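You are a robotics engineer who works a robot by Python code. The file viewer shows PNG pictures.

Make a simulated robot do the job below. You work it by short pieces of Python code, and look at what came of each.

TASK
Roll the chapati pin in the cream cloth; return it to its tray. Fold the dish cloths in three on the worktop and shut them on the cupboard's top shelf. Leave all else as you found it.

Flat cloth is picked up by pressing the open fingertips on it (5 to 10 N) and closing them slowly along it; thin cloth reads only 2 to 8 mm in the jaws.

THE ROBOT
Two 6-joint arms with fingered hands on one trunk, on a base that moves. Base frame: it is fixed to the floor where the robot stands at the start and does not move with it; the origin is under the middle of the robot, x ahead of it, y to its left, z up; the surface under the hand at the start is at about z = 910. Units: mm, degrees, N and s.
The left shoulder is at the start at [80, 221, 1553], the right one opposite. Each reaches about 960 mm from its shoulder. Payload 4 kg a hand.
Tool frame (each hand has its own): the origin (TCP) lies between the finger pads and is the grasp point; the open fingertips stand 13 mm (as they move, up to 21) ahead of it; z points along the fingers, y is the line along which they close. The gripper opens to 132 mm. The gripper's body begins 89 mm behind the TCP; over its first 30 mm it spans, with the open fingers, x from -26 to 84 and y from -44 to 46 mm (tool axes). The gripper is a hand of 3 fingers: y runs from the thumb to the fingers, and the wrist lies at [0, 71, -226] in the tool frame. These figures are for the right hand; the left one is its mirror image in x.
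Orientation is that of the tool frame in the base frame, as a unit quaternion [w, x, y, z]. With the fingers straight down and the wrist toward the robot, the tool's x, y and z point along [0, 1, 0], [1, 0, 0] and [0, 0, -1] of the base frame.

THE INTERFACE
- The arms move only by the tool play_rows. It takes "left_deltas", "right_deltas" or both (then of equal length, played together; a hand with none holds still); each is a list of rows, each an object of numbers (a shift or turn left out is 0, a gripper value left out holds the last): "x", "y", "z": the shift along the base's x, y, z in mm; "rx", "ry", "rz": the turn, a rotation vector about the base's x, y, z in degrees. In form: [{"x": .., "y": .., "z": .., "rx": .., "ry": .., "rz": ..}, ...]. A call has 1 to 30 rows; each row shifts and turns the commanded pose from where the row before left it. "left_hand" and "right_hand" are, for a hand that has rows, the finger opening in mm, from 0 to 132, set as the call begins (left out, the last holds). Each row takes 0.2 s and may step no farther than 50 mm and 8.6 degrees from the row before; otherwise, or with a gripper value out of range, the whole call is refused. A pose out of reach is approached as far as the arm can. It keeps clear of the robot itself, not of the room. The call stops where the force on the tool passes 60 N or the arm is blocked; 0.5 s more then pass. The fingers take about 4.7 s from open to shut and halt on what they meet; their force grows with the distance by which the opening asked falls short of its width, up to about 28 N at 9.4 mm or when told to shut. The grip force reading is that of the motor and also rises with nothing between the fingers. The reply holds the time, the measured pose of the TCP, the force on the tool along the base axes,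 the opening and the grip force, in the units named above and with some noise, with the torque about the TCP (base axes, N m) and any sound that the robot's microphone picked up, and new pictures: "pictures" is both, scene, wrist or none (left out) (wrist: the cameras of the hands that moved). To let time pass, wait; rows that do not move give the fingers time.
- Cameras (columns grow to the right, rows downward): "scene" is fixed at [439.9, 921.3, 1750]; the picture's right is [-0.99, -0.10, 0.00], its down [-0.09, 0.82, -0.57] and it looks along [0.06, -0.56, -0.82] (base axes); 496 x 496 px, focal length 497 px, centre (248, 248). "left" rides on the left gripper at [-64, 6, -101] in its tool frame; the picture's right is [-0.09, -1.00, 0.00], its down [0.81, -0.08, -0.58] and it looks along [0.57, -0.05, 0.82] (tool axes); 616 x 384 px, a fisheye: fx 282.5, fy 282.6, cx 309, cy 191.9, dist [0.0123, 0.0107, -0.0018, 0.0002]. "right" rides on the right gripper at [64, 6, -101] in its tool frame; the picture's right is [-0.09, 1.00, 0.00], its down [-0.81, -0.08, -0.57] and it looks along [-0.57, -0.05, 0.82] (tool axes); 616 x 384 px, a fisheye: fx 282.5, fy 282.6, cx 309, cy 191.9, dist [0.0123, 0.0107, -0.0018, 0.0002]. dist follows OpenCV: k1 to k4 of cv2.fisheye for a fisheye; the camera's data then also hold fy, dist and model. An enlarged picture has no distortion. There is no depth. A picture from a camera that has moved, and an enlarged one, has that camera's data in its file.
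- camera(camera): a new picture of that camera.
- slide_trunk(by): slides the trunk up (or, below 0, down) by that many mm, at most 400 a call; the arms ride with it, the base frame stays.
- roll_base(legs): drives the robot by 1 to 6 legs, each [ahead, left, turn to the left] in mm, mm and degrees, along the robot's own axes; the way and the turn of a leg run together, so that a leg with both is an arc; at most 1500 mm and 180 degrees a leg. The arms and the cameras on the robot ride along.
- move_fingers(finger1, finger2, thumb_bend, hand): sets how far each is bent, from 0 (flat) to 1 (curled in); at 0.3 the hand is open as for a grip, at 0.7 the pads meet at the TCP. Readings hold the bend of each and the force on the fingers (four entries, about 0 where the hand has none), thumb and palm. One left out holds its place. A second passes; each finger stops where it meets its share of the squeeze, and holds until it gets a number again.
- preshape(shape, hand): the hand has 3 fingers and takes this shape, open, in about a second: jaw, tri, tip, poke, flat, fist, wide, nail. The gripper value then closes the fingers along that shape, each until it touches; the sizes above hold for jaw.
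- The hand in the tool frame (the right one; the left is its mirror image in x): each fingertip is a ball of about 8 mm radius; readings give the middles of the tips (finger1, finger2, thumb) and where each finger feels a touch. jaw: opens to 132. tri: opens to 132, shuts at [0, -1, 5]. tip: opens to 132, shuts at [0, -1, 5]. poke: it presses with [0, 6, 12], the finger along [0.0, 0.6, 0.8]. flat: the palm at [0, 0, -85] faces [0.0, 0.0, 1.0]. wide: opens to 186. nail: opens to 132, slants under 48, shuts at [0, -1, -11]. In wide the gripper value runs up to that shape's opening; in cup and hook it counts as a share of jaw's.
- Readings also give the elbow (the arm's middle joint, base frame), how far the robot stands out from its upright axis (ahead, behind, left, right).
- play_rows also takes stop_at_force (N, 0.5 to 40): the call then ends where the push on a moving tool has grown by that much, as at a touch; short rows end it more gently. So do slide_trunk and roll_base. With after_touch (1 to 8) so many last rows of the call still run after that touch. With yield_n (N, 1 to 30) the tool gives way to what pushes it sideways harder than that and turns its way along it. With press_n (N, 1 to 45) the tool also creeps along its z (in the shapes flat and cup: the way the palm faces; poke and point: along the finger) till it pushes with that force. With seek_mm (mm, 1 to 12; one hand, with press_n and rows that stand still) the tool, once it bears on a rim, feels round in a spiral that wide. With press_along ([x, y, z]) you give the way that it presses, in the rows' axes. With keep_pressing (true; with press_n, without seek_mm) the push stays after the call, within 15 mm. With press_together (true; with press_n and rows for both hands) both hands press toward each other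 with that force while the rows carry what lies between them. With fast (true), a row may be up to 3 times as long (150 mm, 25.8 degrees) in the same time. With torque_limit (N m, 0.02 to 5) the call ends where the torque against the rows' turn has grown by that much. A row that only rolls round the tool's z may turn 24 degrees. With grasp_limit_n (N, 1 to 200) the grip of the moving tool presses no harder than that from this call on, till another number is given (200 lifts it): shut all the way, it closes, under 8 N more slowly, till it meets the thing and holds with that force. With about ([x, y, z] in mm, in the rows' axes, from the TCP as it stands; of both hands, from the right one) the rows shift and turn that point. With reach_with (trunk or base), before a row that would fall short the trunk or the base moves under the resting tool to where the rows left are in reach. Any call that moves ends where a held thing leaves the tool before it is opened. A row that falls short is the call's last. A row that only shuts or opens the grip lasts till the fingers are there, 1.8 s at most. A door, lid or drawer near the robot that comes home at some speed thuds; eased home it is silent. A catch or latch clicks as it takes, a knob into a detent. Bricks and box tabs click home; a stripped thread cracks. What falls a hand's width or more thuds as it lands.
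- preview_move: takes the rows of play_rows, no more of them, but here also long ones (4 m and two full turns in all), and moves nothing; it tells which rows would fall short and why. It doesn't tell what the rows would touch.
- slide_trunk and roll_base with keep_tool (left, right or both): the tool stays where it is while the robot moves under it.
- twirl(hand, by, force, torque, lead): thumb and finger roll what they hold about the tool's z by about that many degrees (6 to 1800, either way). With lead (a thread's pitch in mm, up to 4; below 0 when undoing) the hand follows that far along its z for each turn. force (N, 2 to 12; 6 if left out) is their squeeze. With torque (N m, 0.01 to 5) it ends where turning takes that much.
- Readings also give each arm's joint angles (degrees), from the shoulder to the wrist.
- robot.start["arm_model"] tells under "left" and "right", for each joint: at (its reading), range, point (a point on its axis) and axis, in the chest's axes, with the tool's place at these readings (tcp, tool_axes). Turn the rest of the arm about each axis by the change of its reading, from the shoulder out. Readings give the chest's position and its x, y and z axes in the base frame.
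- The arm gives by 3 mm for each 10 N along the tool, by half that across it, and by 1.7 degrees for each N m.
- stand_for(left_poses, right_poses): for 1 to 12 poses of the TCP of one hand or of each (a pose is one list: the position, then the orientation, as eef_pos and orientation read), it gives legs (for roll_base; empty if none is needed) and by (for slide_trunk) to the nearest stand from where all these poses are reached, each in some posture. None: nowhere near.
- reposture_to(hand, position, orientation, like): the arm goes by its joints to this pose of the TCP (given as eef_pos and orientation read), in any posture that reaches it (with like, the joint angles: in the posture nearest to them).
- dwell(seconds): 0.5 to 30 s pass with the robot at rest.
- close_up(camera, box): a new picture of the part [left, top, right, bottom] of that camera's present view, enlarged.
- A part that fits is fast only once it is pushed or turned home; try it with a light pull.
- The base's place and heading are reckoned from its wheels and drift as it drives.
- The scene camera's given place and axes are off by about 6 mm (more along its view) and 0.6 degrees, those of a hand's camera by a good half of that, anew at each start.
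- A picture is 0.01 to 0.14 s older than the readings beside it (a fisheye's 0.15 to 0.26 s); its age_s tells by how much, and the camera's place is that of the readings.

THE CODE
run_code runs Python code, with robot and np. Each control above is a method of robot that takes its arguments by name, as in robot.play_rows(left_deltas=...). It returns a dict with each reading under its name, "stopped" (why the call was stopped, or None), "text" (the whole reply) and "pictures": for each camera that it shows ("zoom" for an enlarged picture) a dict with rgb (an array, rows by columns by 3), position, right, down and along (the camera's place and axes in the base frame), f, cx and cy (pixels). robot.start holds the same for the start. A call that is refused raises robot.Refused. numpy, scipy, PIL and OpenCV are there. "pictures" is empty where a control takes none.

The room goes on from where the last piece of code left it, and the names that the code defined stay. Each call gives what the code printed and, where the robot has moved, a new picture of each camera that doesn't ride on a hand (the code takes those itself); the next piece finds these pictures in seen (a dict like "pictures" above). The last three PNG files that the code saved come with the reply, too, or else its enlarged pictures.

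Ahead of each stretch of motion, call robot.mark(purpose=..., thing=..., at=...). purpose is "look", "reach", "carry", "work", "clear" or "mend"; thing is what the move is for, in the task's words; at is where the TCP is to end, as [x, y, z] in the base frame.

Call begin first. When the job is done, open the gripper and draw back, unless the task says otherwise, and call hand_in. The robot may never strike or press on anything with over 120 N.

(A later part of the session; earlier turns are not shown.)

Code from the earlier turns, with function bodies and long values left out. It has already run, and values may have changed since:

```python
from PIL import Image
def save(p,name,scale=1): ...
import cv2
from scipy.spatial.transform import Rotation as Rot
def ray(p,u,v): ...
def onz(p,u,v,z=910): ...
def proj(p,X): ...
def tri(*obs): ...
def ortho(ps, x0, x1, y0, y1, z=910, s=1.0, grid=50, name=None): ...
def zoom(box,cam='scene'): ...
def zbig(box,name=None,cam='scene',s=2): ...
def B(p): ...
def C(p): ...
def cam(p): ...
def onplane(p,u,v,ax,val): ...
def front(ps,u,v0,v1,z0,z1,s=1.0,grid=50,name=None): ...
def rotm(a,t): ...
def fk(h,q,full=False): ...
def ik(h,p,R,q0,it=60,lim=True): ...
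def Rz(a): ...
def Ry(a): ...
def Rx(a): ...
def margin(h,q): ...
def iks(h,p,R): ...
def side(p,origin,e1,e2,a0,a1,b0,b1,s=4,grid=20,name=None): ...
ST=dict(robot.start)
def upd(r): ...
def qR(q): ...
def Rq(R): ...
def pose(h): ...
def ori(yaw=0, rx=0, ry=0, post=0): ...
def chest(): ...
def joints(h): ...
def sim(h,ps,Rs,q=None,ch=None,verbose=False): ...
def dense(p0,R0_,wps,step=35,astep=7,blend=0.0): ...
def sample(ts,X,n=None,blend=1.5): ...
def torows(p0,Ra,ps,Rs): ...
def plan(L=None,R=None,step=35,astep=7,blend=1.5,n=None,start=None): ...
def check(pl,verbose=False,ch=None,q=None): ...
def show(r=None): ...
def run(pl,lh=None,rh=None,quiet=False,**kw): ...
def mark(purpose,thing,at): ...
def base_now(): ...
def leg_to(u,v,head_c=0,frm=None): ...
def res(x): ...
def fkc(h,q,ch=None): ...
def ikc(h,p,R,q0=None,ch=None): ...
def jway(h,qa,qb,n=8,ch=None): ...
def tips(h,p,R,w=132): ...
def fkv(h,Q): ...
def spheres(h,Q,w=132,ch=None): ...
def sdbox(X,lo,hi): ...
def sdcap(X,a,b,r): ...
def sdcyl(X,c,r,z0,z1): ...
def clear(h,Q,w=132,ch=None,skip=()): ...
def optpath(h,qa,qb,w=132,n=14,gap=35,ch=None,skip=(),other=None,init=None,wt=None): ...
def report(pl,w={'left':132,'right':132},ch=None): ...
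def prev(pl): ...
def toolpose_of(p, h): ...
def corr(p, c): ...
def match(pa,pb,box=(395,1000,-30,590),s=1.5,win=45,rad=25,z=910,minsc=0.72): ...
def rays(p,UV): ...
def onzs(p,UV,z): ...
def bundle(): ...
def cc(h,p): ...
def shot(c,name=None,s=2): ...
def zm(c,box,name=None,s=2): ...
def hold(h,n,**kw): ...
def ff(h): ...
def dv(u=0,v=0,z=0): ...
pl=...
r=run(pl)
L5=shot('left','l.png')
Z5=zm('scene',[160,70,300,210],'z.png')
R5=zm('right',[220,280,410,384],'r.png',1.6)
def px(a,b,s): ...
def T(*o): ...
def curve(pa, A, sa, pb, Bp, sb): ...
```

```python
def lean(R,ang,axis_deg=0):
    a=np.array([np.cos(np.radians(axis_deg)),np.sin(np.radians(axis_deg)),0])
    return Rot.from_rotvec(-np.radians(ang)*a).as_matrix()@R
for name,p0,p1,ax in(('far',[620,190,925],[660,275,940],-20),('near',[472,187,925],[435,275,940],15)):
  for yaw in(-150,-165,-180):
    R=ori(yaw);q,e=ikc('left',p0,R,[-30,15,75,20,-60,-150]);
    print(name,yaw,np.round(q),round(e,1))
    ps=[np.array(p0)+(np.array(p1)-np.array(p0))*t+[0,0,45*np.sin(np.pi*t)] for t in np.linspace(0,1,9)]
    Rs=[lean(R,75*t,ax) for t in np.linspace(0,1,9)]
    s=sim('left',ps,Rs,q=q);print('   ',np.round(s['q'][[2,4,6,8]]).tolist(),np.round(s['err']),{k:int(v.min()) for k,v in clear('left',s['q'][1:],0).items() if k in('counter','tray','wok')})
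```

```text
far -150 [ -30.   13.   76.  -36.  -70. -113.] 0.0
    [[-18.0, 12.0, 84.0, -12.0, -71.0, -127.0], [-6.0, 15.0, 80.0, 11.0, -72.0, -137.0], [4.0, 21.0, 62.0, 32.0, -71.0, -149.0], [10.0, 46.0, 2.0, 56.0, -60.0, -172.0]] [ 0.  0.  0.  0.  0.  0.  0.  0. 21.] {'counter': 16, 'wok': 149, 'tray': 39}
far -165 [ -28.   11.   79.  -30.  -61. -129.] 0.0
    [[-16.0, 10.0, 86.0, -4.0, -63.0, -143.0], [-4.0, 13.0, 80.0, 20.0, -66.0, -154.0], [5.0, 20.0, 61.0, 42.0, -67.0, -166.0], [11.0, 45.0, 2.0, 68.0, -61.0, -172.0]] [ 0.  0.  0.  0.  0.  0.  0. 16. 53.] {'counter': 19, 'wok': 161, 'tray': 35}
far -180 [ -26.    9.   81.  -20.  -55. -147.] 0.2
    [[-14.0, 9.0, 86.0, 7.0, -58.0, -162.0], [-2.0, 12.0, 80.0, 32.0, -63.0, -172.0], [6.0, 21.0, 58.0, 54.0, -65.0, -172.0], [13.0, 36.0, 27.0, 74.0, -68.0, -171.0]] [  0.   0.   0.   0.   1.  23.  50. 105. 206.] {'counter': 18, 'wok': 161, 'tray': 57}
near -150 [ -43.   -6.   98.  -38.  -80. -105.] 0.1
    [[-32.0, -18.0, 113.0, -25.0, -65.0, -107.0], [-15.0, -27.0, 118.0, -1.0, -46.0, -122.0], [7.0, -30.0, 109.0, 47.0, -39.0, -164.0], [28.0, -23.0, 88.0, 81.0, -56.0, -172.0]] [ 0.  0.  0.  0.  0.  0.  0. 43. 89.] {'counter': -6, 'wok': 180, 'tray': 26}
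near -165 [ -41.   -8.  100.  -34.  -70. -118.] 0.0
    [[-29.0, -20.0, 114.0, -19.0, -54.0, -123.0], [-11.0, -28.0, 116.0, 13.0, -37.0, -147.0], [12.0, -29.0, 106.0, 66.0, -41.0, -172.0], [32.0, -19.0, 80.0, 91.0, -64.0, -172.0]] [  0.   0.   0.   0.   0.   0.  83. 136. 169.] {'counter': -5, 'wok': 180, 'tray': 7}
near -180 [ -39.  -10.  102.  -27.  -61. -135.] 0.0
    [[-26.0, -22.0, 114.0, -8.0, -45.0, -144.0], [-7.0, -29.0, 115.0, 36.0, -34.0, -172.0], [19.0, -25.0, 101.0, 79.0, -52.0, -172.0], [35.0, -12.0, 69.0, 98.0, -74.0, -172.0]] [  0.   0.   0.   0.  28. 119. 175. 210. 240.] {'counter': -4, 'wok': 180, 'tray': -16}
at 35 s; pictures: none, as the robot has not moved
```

```python
def pinch(h,shift=(0,0),n=6,press=7,zmin=917,extra=3,touch=True):
    p,R=pose(h)
    if touch:
        pl=plan(**{h[0].upper():[([p[0],p[1],zmin],None,2.5)]},blend=0.5)
        r=run(pl,stop_at_force=4,quiet=True);print('touch',pose(h)[0],r['stopped'] is not None)
    r=upd(robot.play_rows(**{h+'_deltas':[{}]*2},press_n=press));print('press',pose(h)[0],C(ST[h+'_wrist_force']))
    r=upd(robot.play_rows(**{h+'_deltas':[dv(shift[0]/n,shift[1]/n)]*n+[{}]*extra,h+'_hand':0},press_n=press));show(r);ff(h)
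    return r
Rp=Rot.from_rotvec(np.radians(-1.0)*np.array([0.34,-0.94,0])).as_matrix()@ori(-160)
print(np.round(Rp,3))
mark('mend','cream cloth',[628,192,925])
pl=plan(L=[([628,190,965],Rp,20),([628.5,191,945],Rp,15)],astep=8);check(pl);report(pl,{'left':28,'right':60});prev(pl)
r=run(pl,lh=27)
L6=shot('left','l.png')
def overlay(p,pts,name,s=2,rad=8):
    im=cv2.resize(p['rgb'].astype(np.uint8),None,fx=s,fy=s,interpolation=cv2.INTER_CUBIC)
    for X in pts:
        th=np.linspace(0,6.3,24);c=np.array(X)+rad*np.stack([np.cos(th),np.sin(th),0*th],-1)
        uv=(proj(p,c)+.5)*s-.5;cv2.polylines(im,[uv.astype(np.int32)],True,(255,0,0),1)
    Image.fromarray(im).save(name)
def tipsw(h):
    pp,RR=pose(h);return np.array(ST[h+'_fingertips'])@RR.T+pp
tt=tipsw('left');print(tt);tt[:,2]=914
overlay(L6,tt,'l.png');print(C(ST['left_wrist_force']))
```

```text
[[ 0.3 -0.9 -0. ]
 [-0.9 -0.3 -0. ]
 [-0.   0.  -1. ]]
left rows 11 maxerr 0.1 margin [ 76.  79.  64. 125.   9.  45.] qend [ -28.   13.   80.  -30.  -67. -126.] dq 7 minelbow z 1196 minwrist z 1172
left {'counter': 21, 'wall': 341, 'wok': 106, 'wokh': 312, 'wokl': 188, 'hob': 178, 'tray': 219}
arm-arm 144 (np.int64(0), np.int64(11), np.int64(8))
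every row is in reach
left [628.2 192.3 944.2] z [-0.02, -0.0, -1.0] y [-0.94, -0.34, 0.02] F [ 0.2  1.  -0.5] w 27.5 gf 0.1 q [ -28.   12.   80.  -31.  -67. -126.]
right [348.1 -41.6 990.8] z [-0.0, 0.0, -1.0] y [-0.87, 0.5, 0.0] F [-4.3 -4.1  5.8] w 60.2 gf 0.1 q [ -21.  -39.  132.  -33.  -69. -123.]
t 38.0 chest [  81.5  163.9 1553.2] {}
[[603.8 196.5 940.1]
 [612.8 173.7 940.2]
 [648.9 199.8 939.9]]
[ 0.2  1.  -0.5]
at 38 s; pictures: scene, l.png
```

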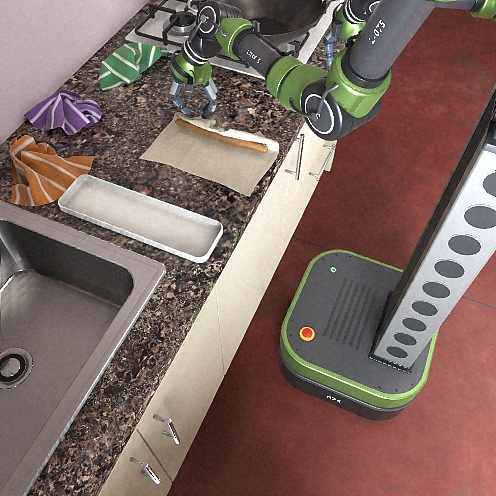

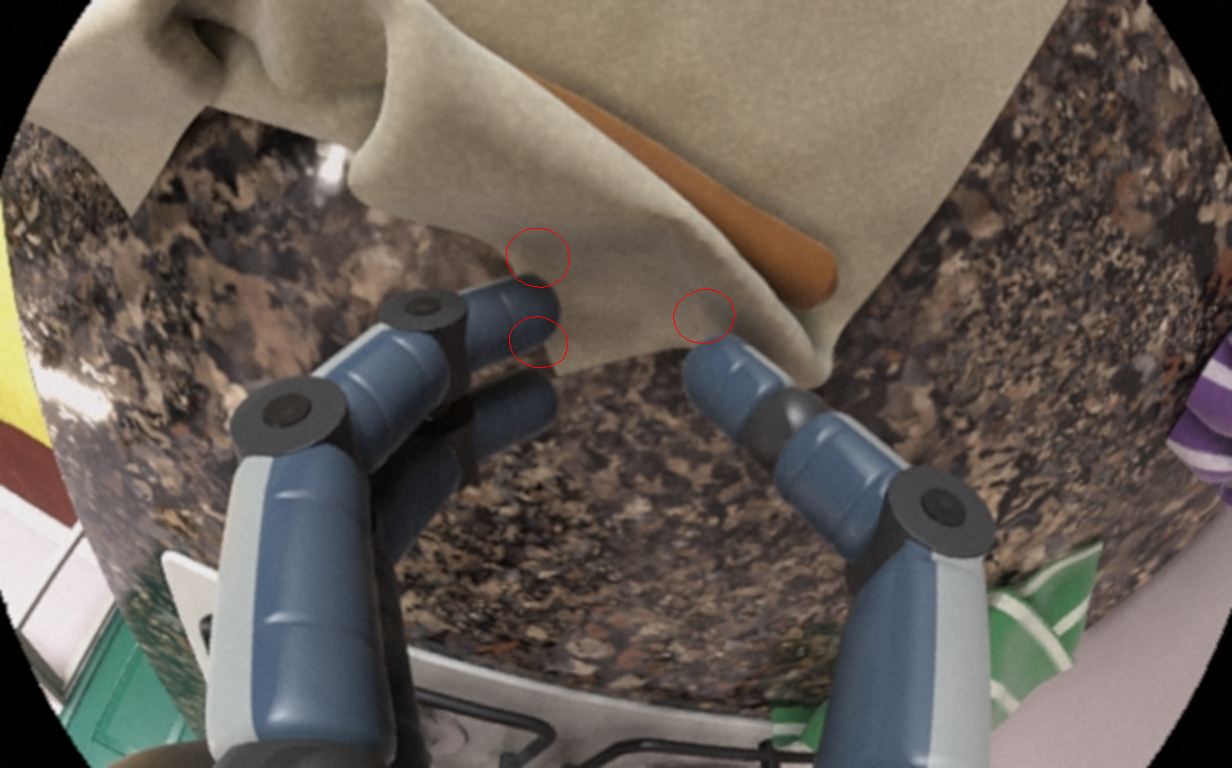

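```python
pl=plan(L=[([629.5,191,931],None,6)],blend=1);r=run(pl,quiet=True)
r=pinch('left',(10,3),n=5)
shot('left','l.png');zm('right',[220,280,410,384],'r.png',1.6);
```

```text
touch [629.8 190.7 925.4] True
press [629.7 190.7 924.8] [0.5 0.8 5.5]
left [639.4 193.1 924.7] z [-0.01, -0.0, -1.0] y [-0.94, -0.34, 0.01] F [-0.3  0.3  5.9] w 0.0 gf 28.0 q [ -28.   14.   74.  -31.  -63. -124.]
right [347.7 -41.6 991. ] z [-0.0, 0.0, -1.0] y [-0.87, 0.5, 0.0] F [-4.1 -4.4  5.9] w 60.2 gf 0.1 q [ -21.  -39.  132.  -33.  -69. -123.]
t 44.3 chest [  80.9  163.9 1553.2] {}
left ff [0.1, 0.0, 0.0, 0.1, 0.0, 0.0] tips [[-11.8, 2.4, 5.0], [11.8, 4.4, 5.0], [0.0, -7.3, 4.0]] bend [0.72, 0.72, 0.7]
at 44 s; pictures: scene, l.png, r.png
```

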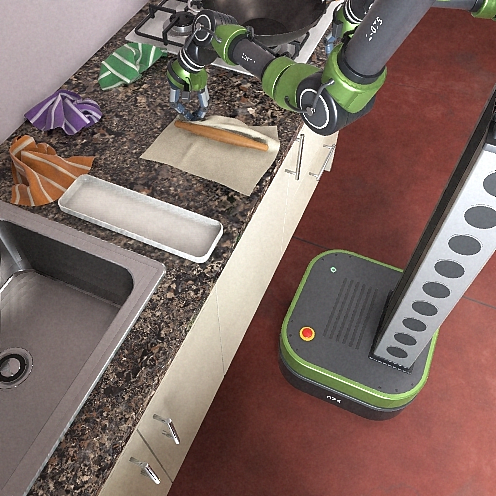

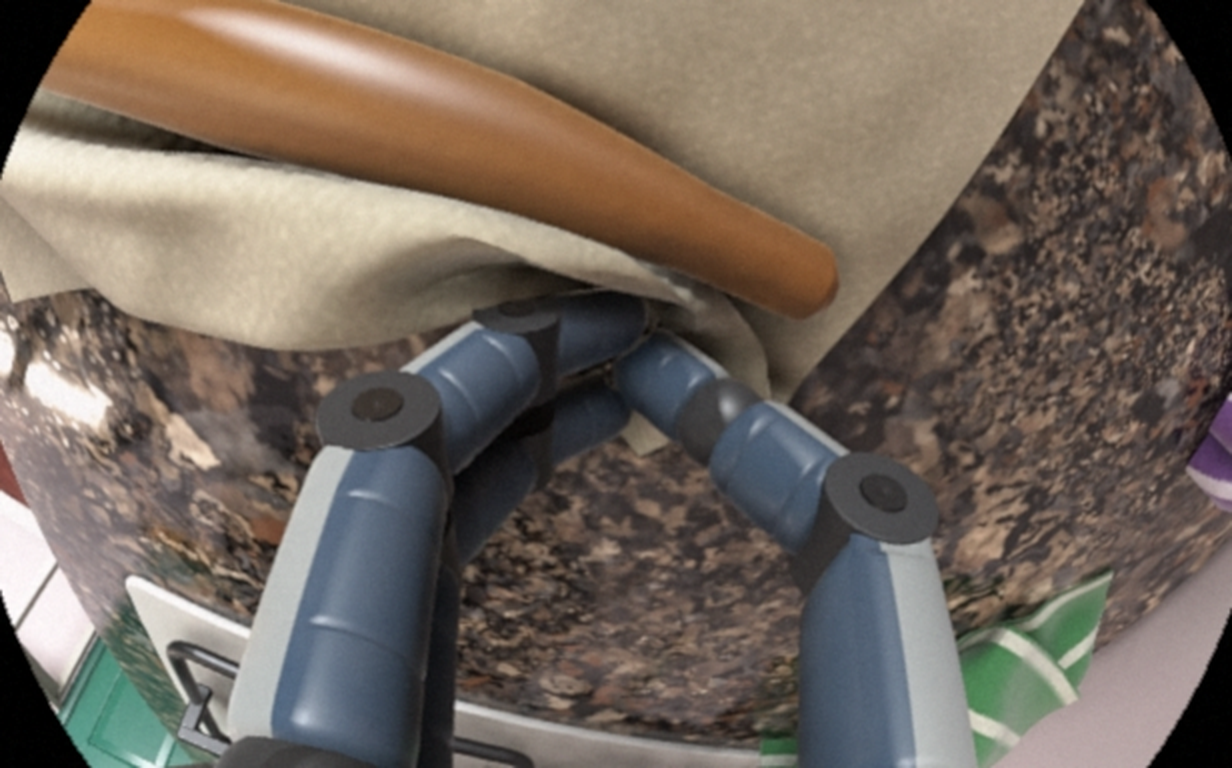

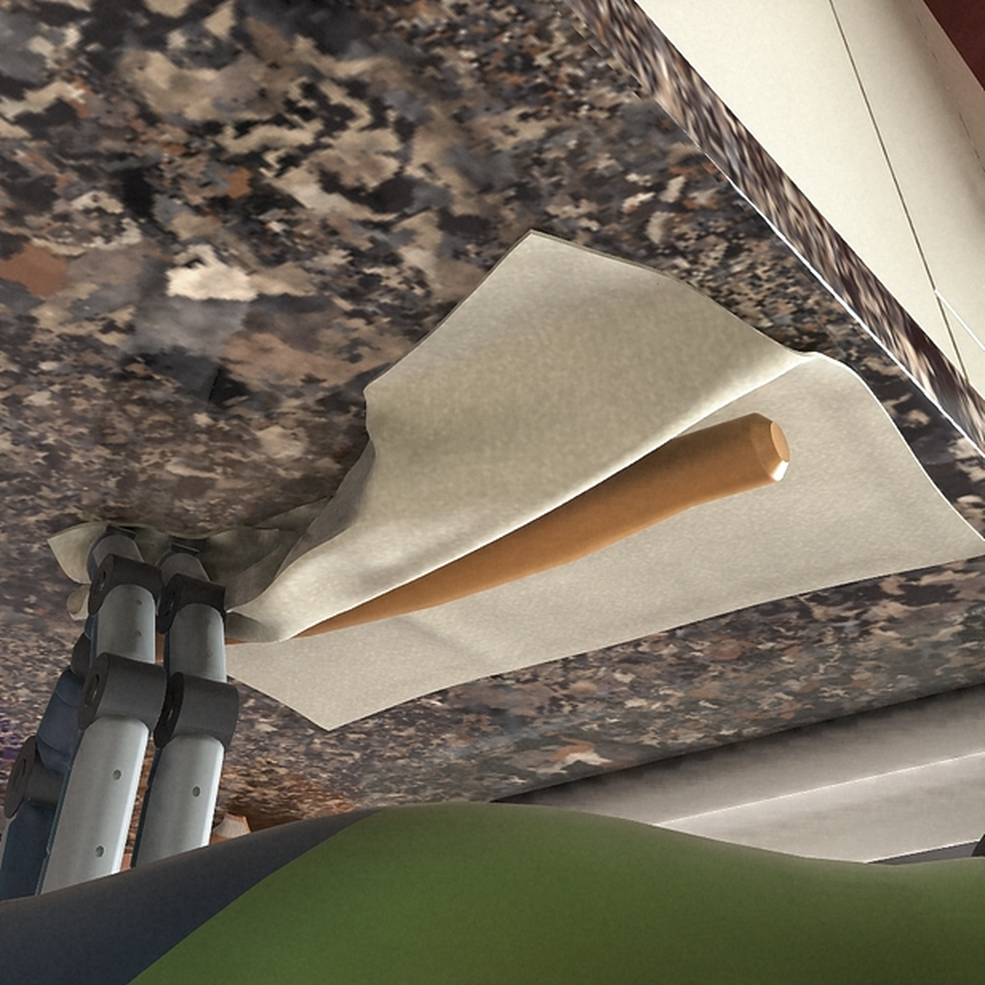

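```python
mark('work','cream cloth',[664,256,954])
Rq0=pose('left')[1]
pl=plan(L=[([646,194,950],lean(Rq0,8,-20),8),([655,210,968],lean(Rq0,24,-20),8),([661,235,968],lean(Rq0,42,-20),8),([664,256,954],lean(Rq0,56,-20),8)],astep=6);check(pl);report(pl,{'left':0,'right':60});prev(pl)
r=run(pl);ff('left')
L7=shot('left','l.png');R7=zm('right',[220,270,420,384],'r.png',1.6);Z7=zm('scene',[160,70,300,210],'z.png')
```

```text
left rows 15 maxerr 0.2 margin [ 80.  80.  50. 124.  50.   8.] qend [   5.   25.   52.   40.  -65. -164.] dq 7 minelbow z 1200 minwrist z 1117
left {'counter': 3, 'wall': 274, 'wok': 115, 'wokh': 333, 'wokl': 203, 'hob': 205, 'tray': 71}
arm-arm 176 (np.int64(0), np.int64(11), np.int64(8))
every row is in reach
left [664.1 257.3 951.4] z [-0.29, -0.78, -0.55] y [-0.84, -0.07, 0.54] F [-0.8 -3.2 -2.7] w 0.0 gf 27.6 q [   4.   24.   54.   40.  -65. -163.]
right [347.8 -41.1 991. ] z [-0.0, 0.0, -1.0] y [-0.87, 0.5, 0.0] F [-3.8 -4.1  5.7] w 60.2 gf 0.1 q [ -21.  -40.  132.  -33.  -69. -123.]
t 48.0 chest [  82.   164.6 1553.2] {}
left ff [0.0, 0.0, 0.0, 0.0, 0.0, 0.0] tips [[-11.8, 2.4, 5.0], [12.2, 2.9, 5.5], [0.1, -6.1, 3.3]] bend [0.72, 0.72, 0.7]
at 51 s; pictures: scene, l.png, r.png, z.png
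```

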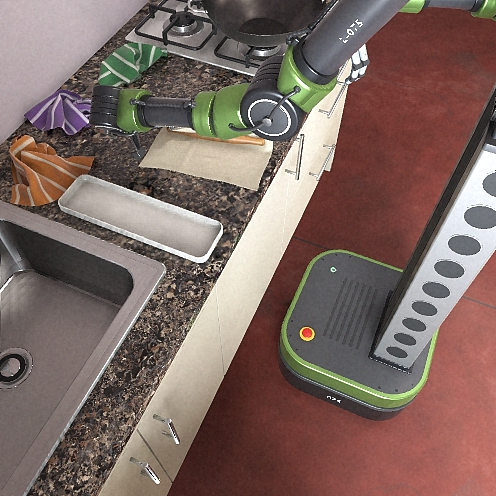

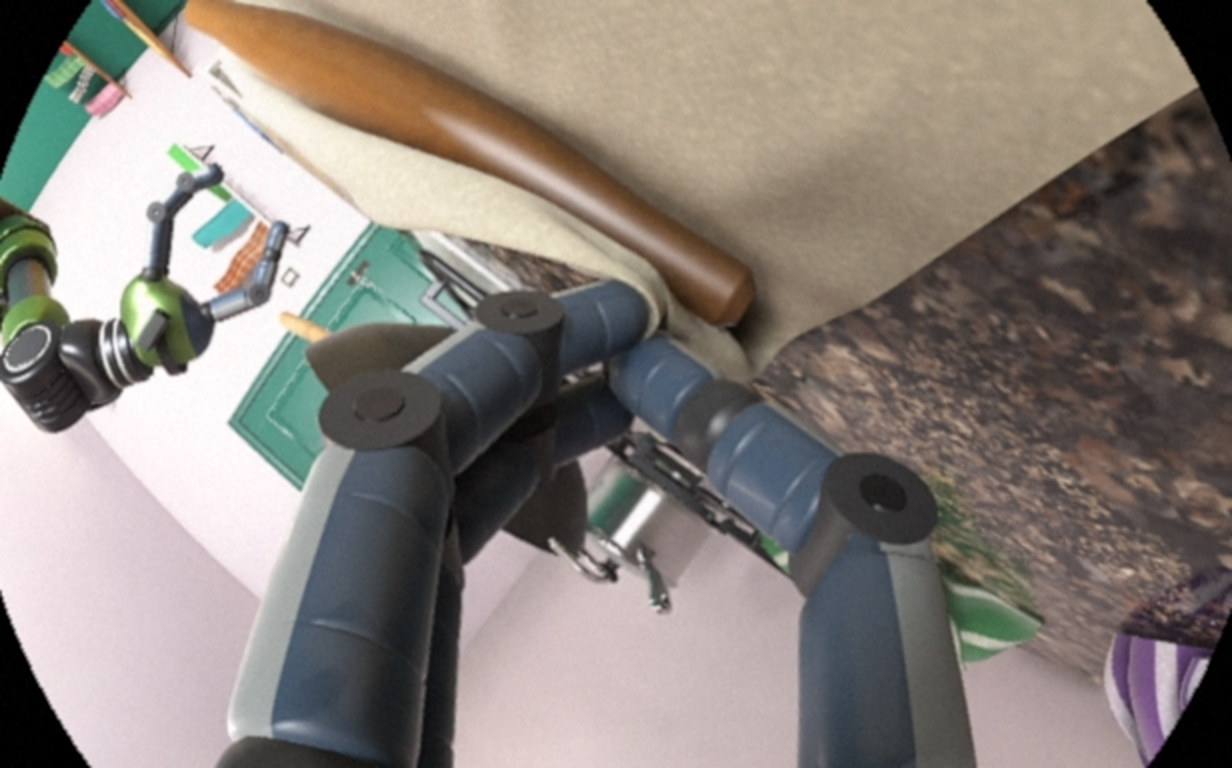

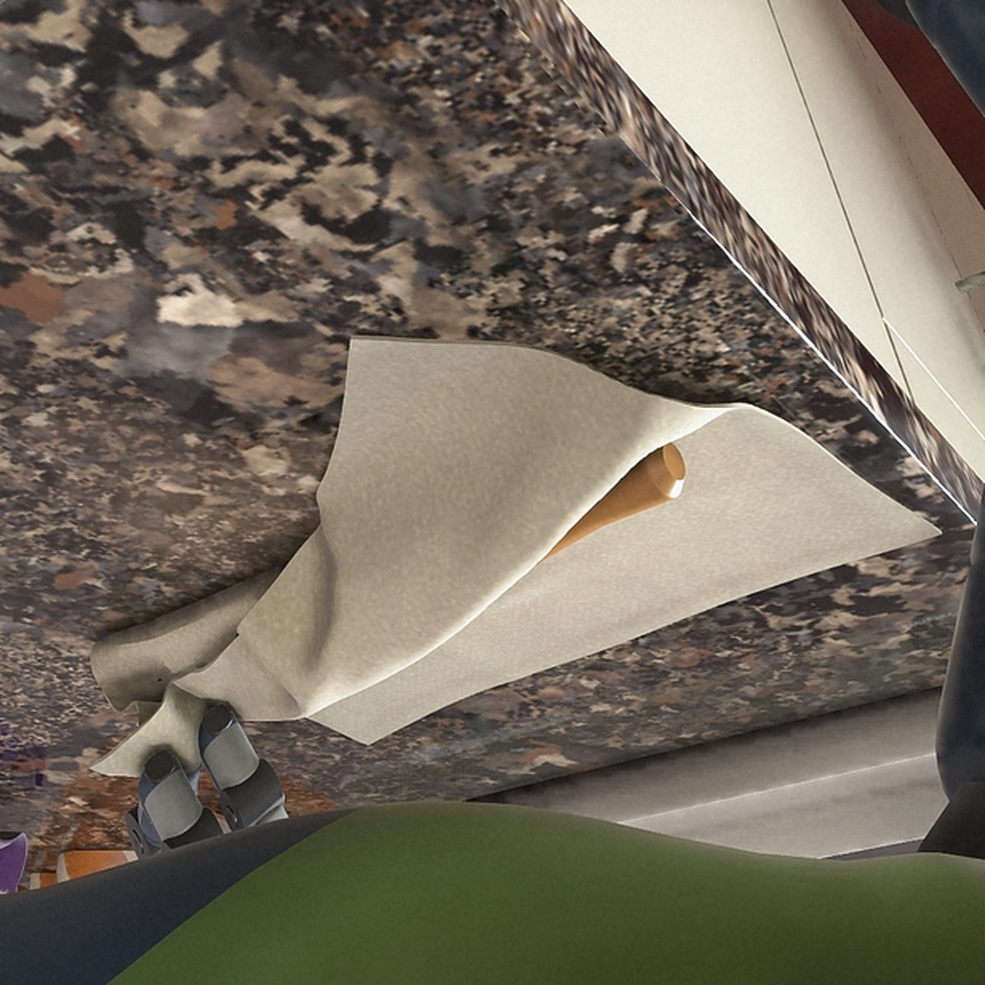

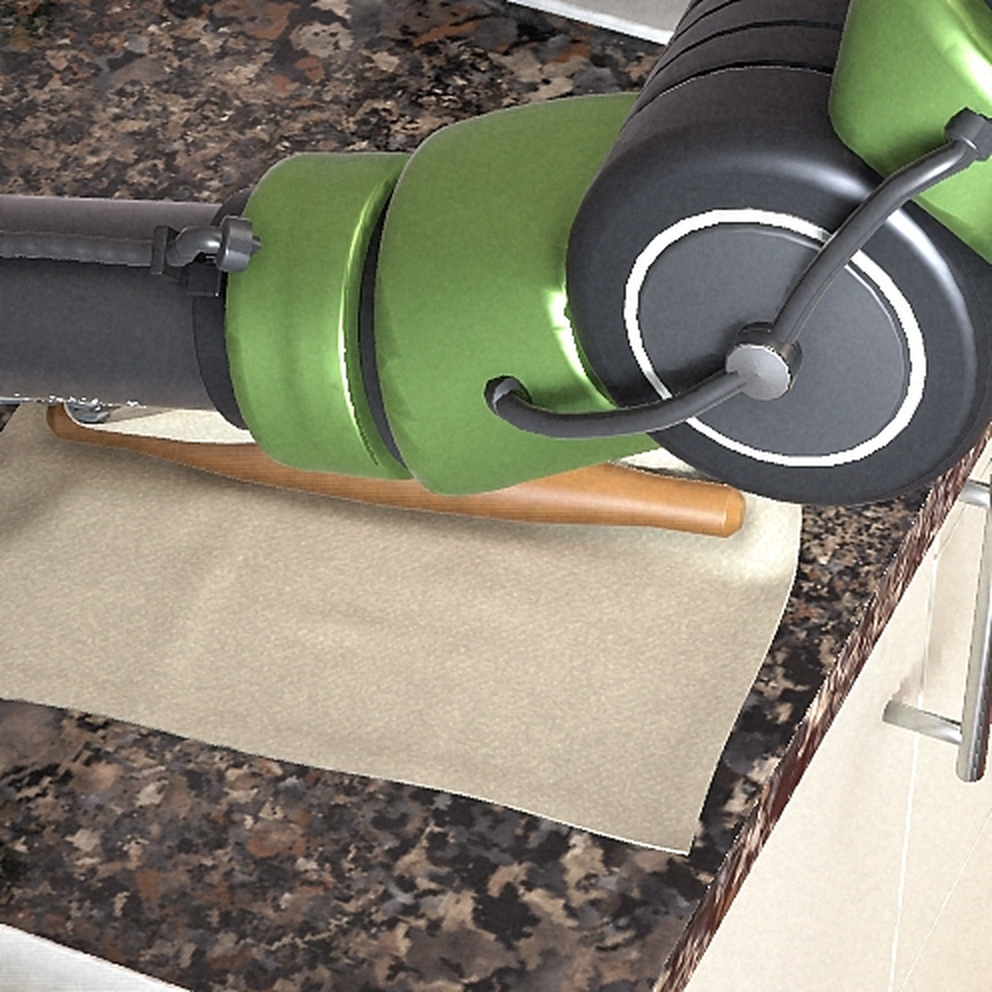

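```python
print('pin near end',T((Z7,735,513,2),(R7,674,470,1.6)))
print('pin far end',T((Z7,55,420,2),(L7,736,300,2)))
print('near corner',onz(R7,*px(350,337,1.6),914))
print('left near corner',T((Z7,691,854,2),(R7,941,533,1.6)))
print('left far corner',onz(R7,*px(369,744,1.6),914))
print('held tip',[onplane(R7,*px(91,771,1.6),0,u) for u in(650,665,680)])
S7=shot('scene');Z7b=zm('scene',[120,90,290,260],'z.png')
ortho([R7],380,720,80,400,z=914,s=3,grid=20,name='o.png');
```

```text
pin near end (array([441.6, 210. , 934. ]), array([0.4, 0.4]))
pin far end (array([676.5, 247.5, 917.1]), array([0.5, 0.5]))
near corner [497.4 130.6 914. ]
left near corner (array([403. , 335.4, 915. ]), array([1.1, 1.1]))
left far corner [681.3 383.1 914. ]
held tip [array([650. , 201.6, 970.4]), array([665. , 214.7, 964.9]), array([680. , 227.7, 959.5])]
at 53 s; pictures: z.png, o.png
```

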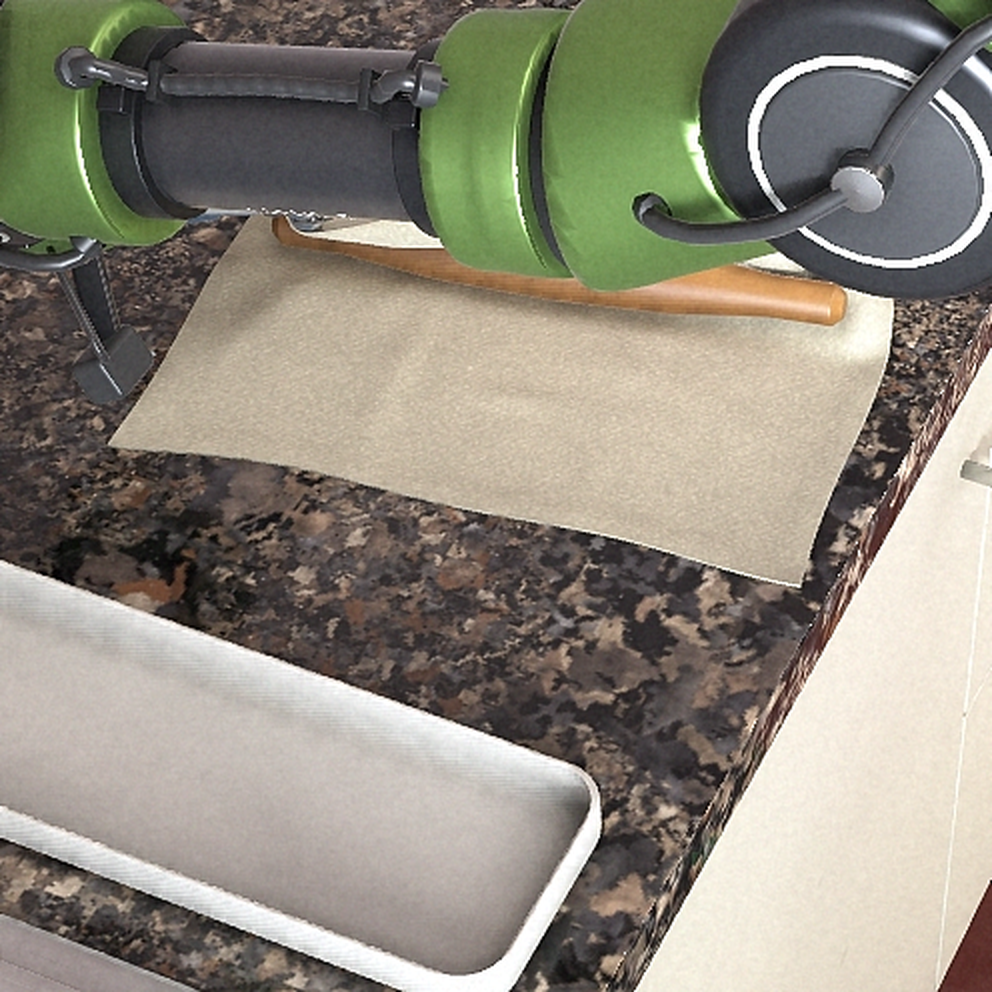

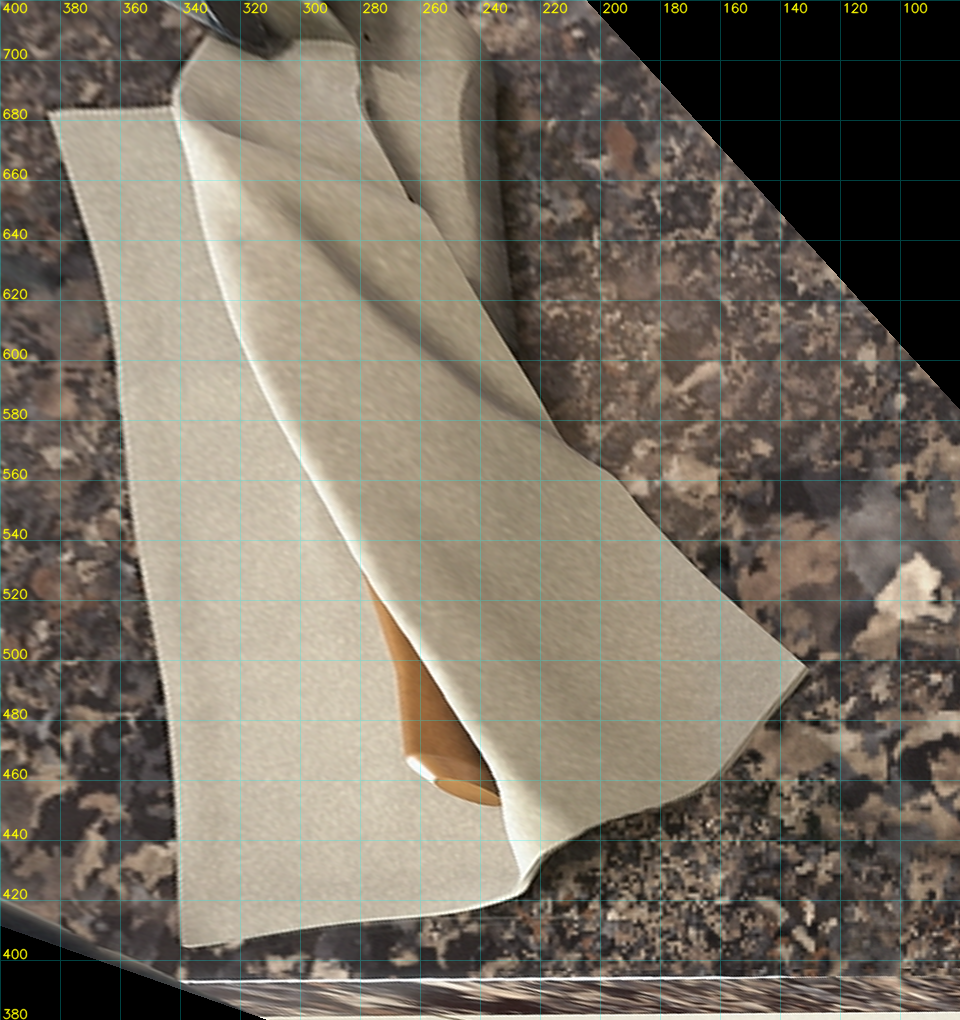

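```python
mark('reach','cream cloth',[492,162,925])
pl=plan(R=[([420,90,985],ori(143),35),([491,160,962],ori(136),25),([492,162,950],ori(136),12)]);check(pl);report(pl,{'left':0,'right':28});prev(pl)
# look ahead
q=pl['right']['sim']['q'][-1]
for p,R in(([492,162,925],ori(136)),([440,215,965],ori(135)),([428,245,950],ori(130)),([428,245,950],lean(ori(140),15,10)),([428,245,950],lean(ori(150),25,10))):
    q2,e=ikc('right',p,R,q);Xr,rr,_,_=spheres('right',q2,0);Xl,rl,_,_=spheres('left',joints('left'),0)
    d=np.linalg.norm(Xr[0][:,None]-Xl[0][None],axis=-1)-rr[:,None]-rl[None];print(p,np.round(q2),round(e,1),int(d.min()))
r=run(pl,rh=27)
R8=shot('right');tt=tipsw('right');print(tt);tt[:,2]=914;overlay(R8,tt,'r.png')
```

```text
right rows 11 maxerr 0.2 margin [ 64.  29.  16. 124.  21.  52.] qend [-43.   1.  94. -40. -93. -96.] dq 6 minelbow z 1176 minwrist z 1176
right {'counter': 26, 'wall': 480, 'wok': 58, 'wokh': 143, 'wokl': 274, 'hob': 101, 'tray': 259}
arm-arm 67 (np.int64(9), np.int64(12), np.int64(8))
every row is in reach
[492, 162, 925] [-43.   1.  90. -40. -90. -93.] 0.0 69
[440, 215, 965] [ -54.    2.   96.  -40. -102.  -88.] 0.1 -3
[428, 245, 950] [ -58.    6.   89.  -39. -105.  -79.] 0.0 -31
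[428, 245, 950] [ -63.   11.   78.  -50. -107.  -88.] 0.0 -57
[428, 245, 950] [ -66.   15.   71.  -56. -105.  -97.] 0.0 -54
left [664.  257.8 951.2] z [-0.29, -0.78, -0.55] y [-0.84, -0.07, 0.54] F [-1.4 -2.7 -2.4] w 0.0 gf 27.9 q [   4.   24.   54.   40.  -65. -163.]
right [491.8 162.6 949.6] z [0.0, -0.0, -1.0] y [-0.72, 0.7, -0.0] F [-4.3 -4.6  6. ] w 27.0 gf 0.0 q [-44.   0.  96. -40. -93. -95.]
t 56.1 chest [  83.1  165.5 1553.2] {}
[[467.6 168.7 944.8]
 [484.8 185.7 944.4]
 [508.2 147.2 945.9]]
at 57 s; pictures: scene, r.png
```

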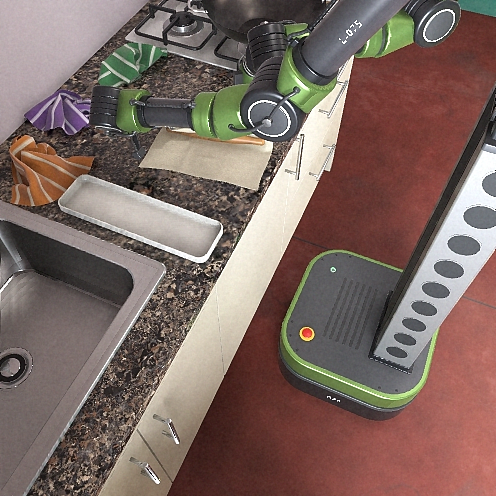

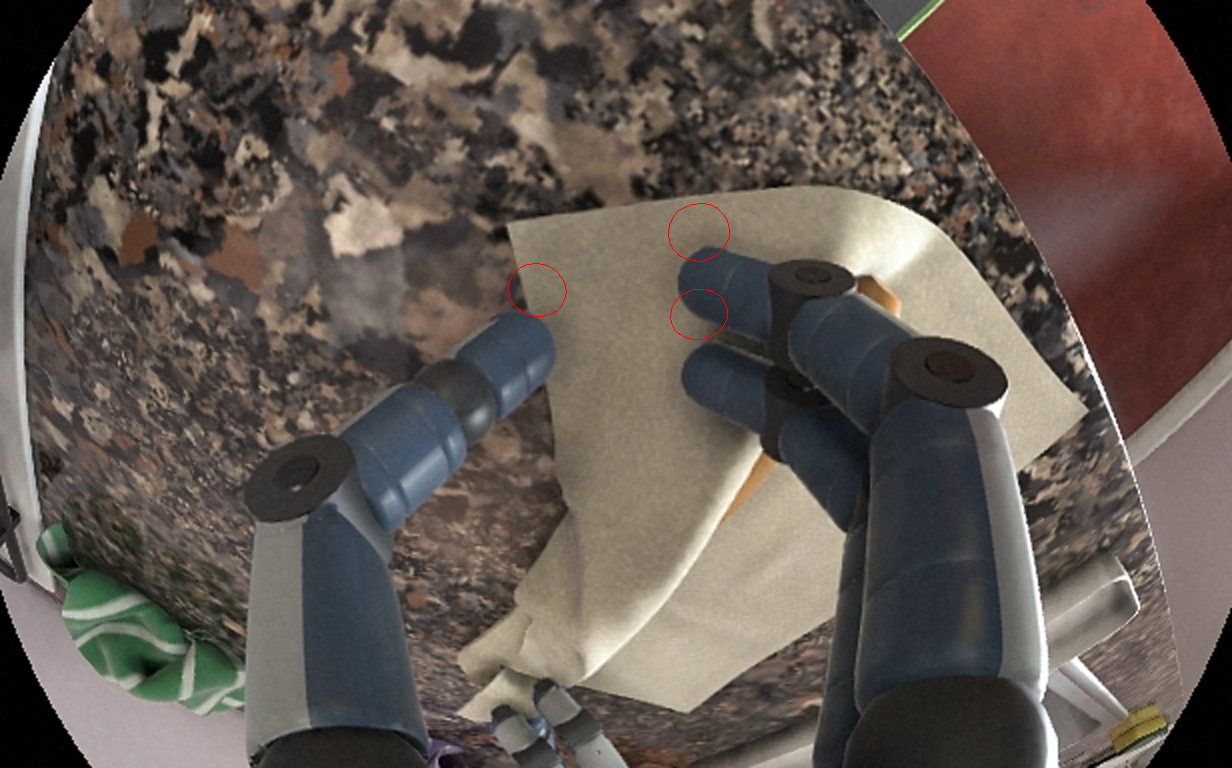

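```python
def armgap(ql,qr,wl=0,wr=0):
    Xr,rr,_,_=spheres('right',qr,wr);Xl,rl,_,_=spheres('left',ql,wl)
    d=np.linalg.norm(Xr[0][:,None]-Xl[0][None],axis=-1)-rr[:,None]-rl[None];return int(d.min()),np.unravel_index(d.argmin(),d.shape)
for yaw,ln in((136,0),(150,0),(165,0),(180,0),(136,-10),(150,-10),(165,-10),(136,-18)):
    R=lean(ori(yaw),ln,10);p=[436,242,952]
    q2,e=ikc('right',p,R)
    pl=plan(R=[([450,200,965],R),(p,R)])
    print(yaw,ln,np.round(q2),armgap(joints('left'),q2),end=' ');prev(pl)
```

```text
136 0 [ -57.    5.   90.  -40. -101.  -85.] (-24, (np.int64(8), np.int64(12))) every row is in reach
150 0 [-57.   2.  93. -40. -93. -96.] (-14, (np.int64(8), np.int64(12))) every row is in reach
165 0 [ -57.   -0.   97.  -38.  -83. -108.] (0, (np.int64(8), np.int64(12))) every row is in reach
180 0 [ -55.   -3.   99.  -33.  -74. -122.] (16, (np.int64(8), np.int64(12))) every row is in reach
136 -10 [-53.   1.  97. -32. -95. -84.] (11, (np.int64(8), np.int64(12))) every row is in reach
150 -10 [-53.  -2.  99. -33. -86. -95.] (21, (np.int64(8), np.int64(12))) every row is in reach
165 -10 [ -52.   -5.  101.  -30.  -76. -107.] (37, (np.int64(8), np.int64(12))) every row is in reach
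136 -18 [-49.  -3. 100. -26. -89. -85.] (42, (np.int64(8), np.int64(12))) every row is in reach
at 57 s; pictures: scene
```

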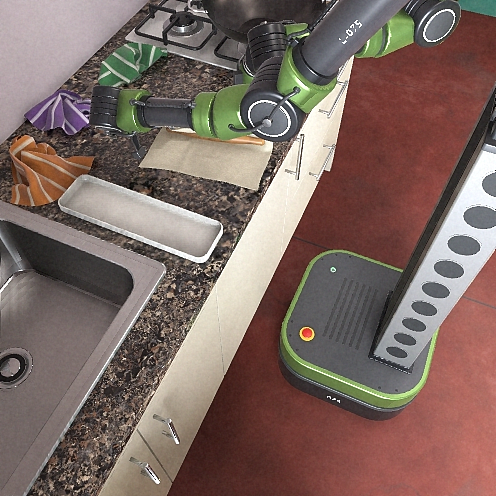

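```python
pl=plan(R=[([491,162.5,931],Rot.from_rotvec(np.radians(1.2)*np.array([0.7,0.72,0])).as_matrix()@ori(136),7)],blend=1);r=run(pl,quiet=True)
print(tipsw('right'),C(ST['right_wrist_force']))
r=pinch('right',(-8,8),n=5,press=7)
shot('right','r.png');shot('left','l.png');
```

```text
[[466.7 168.5 926.9]
 [483.9 185.5 926.3]
 [507.3 147.  926.9]] [-3.5 -4.3  6. ]
touch [491.9 162.9 926.1] True
press [491.6 162.8 925.9] [1.  0.2 4.8]
left [664.1 257.8 951.4] z [-0.29, -0.78, -0.55] y [-0.84, -0.07, 0.54] F [-1.1 -2.7 -2.6] w 0.0 gf 27.9 q [   4.   24.   54.   40.  -65. -163.]
right [483.9 170.9 925.2] z [-0.01, 0.01, -1.0] y [-0.72, 0.69, 0.02] F [-0.  -0.9  5.4] w 0.0 gf 28.5 q [-45.   1.  91. -39. -91. -92.]
t 63.5 chest [  82.7  165.6 1553.2] {}
right ff [0.0, 0.0, 0.0, 0.0, 0.1, 0.1] tips [[11.7, 3.3, 4.8], [-12.1, 3.7, 4.5], [0.2, -7.3, 4.0]] bend [0.72, 0.72, 0.7]
at 65 s; pictures: scene, r.png, l.png
```

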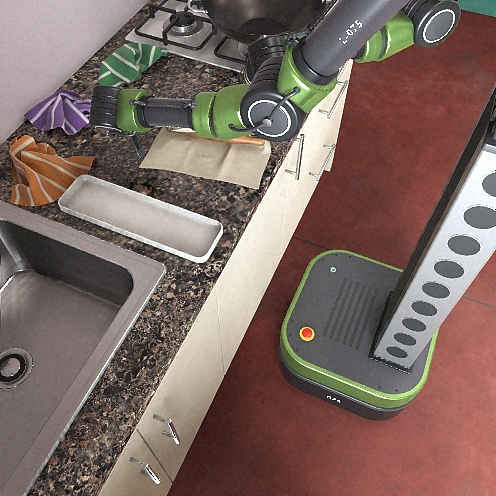

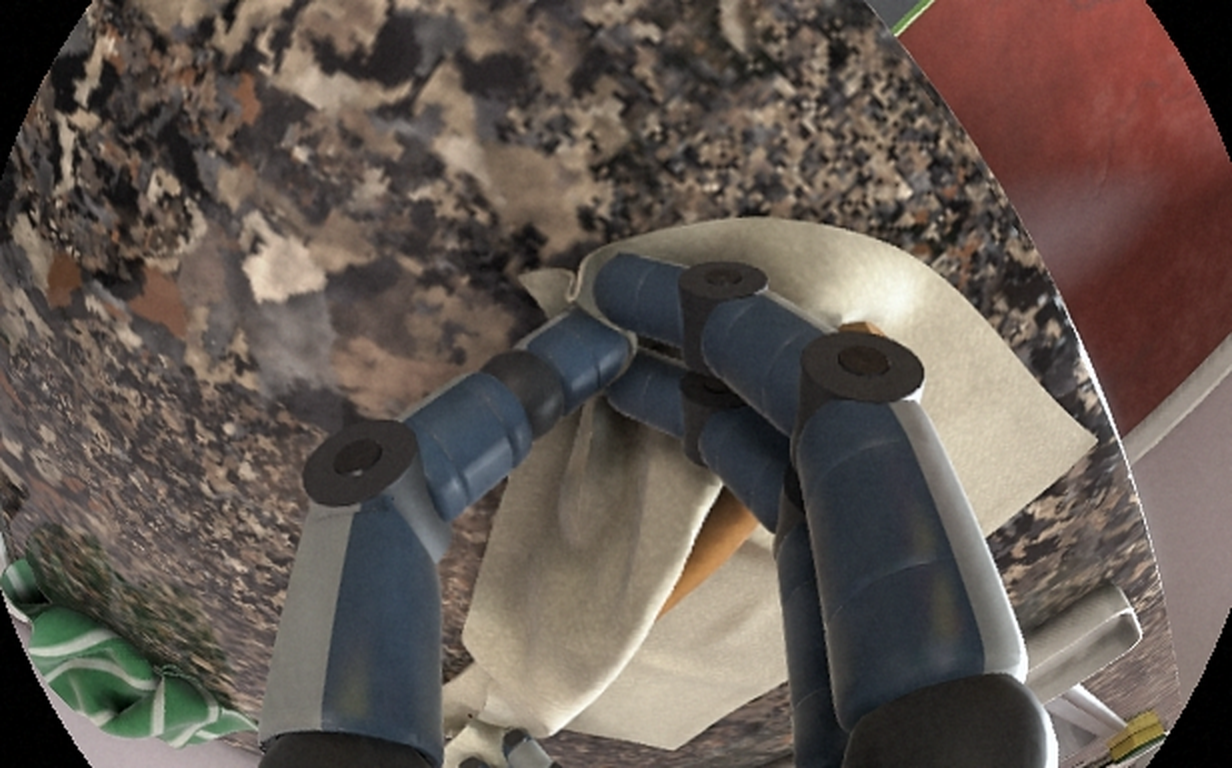

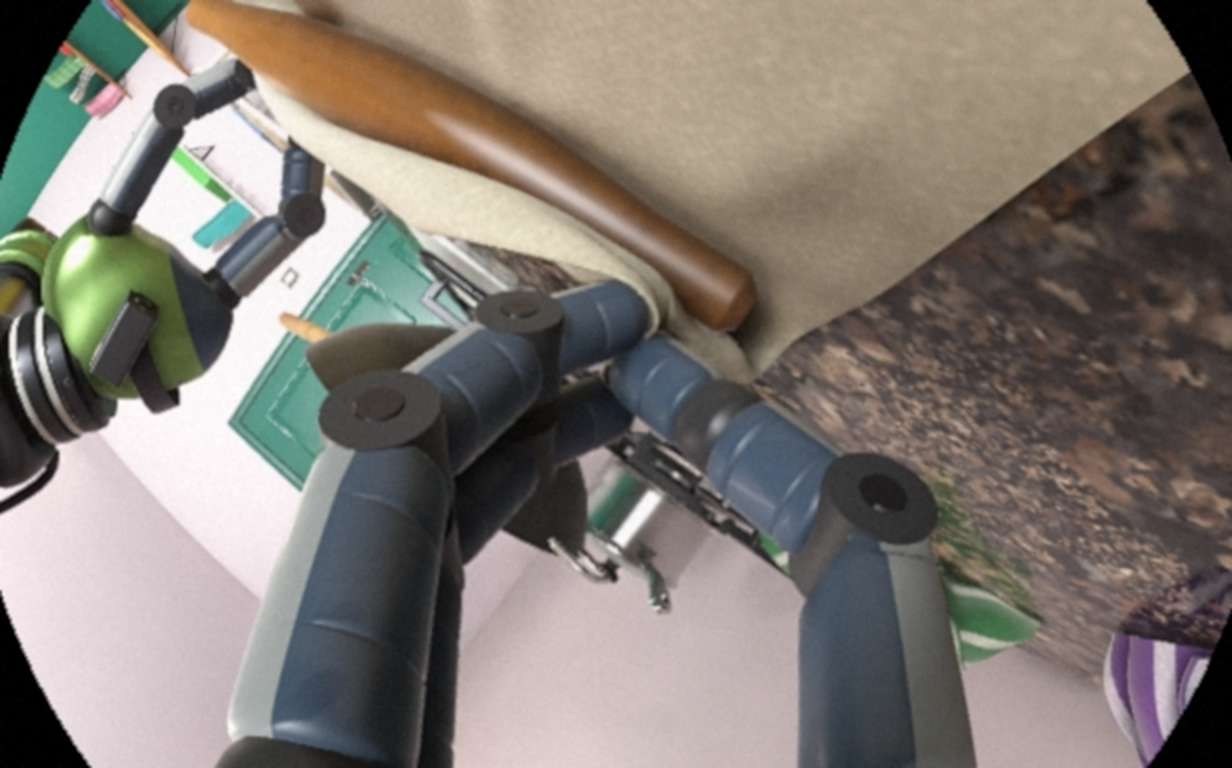

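```python
mark('work','cream cloth',[443,236,960])
pl=plan(R=[([476,174,952],ori(136),8),([457,195,970],lean(ori(138),-3,10),8),([446,218,969],lean(ori(140),-6,10),8),([443,234,961],lean(ori(142),-8,10),8)],astep=6);check(pl);report(pl,{'left':0,'right':0});prev(pl)
r=run(pl);ff('right')
L9=shot('left','l.png');R9=shot('right','r.png');Z9=zm('scene',[130,70,300,240],'z.png')
```

```text
right rows 15 maxerr 0.1 margin [ 55.  66.  47. 124.  18.  78.] qend [-52.   0.  98. -34. -93. -91.] dq 1 minelbow z 1178 minwrist z 1154
right {'counter': 3, 'wall': 487, 'wok': 129, 'wokh': 206, 'wokl': 285, 'hob': 172, 'tray': 205}
arm-arm 15 (np.int64(14), np.int64(12), np.int64(8))
every row is in reach
left [663.8 257.8 951. ] z [-0.29, -0.78, -0.55] y [-0.84, -0.07, 0.54] F [-3.3 -3.1 -2.6] w 0.0 gf 28.2 q [   4.   24.   54.   40.  -65. -163.]
right [443.1 233.3 959. ] z [-0.03, 0.14, -0.99] y [-0.79, 0.61, 0.11] F [ 2.5 -0.6 -1. ] w 0.0 gf 28.0 q [-52.  -0.  99. -34. -93. -91.]
t 69.1 chest [  83.2  165.8 1553.2] {}
right ff [0.0, 0.0, 0.1, 0.0, 0.1, 0.0] tips [[11.7, 3.4, 5.1], [-12.1, 3.7, 4.5], [0.2, -7.3, 4.0]] bend [0.72, 0.72, 0.7]
at 72 s; pictures: scene, l.png, r.png, z.png
```

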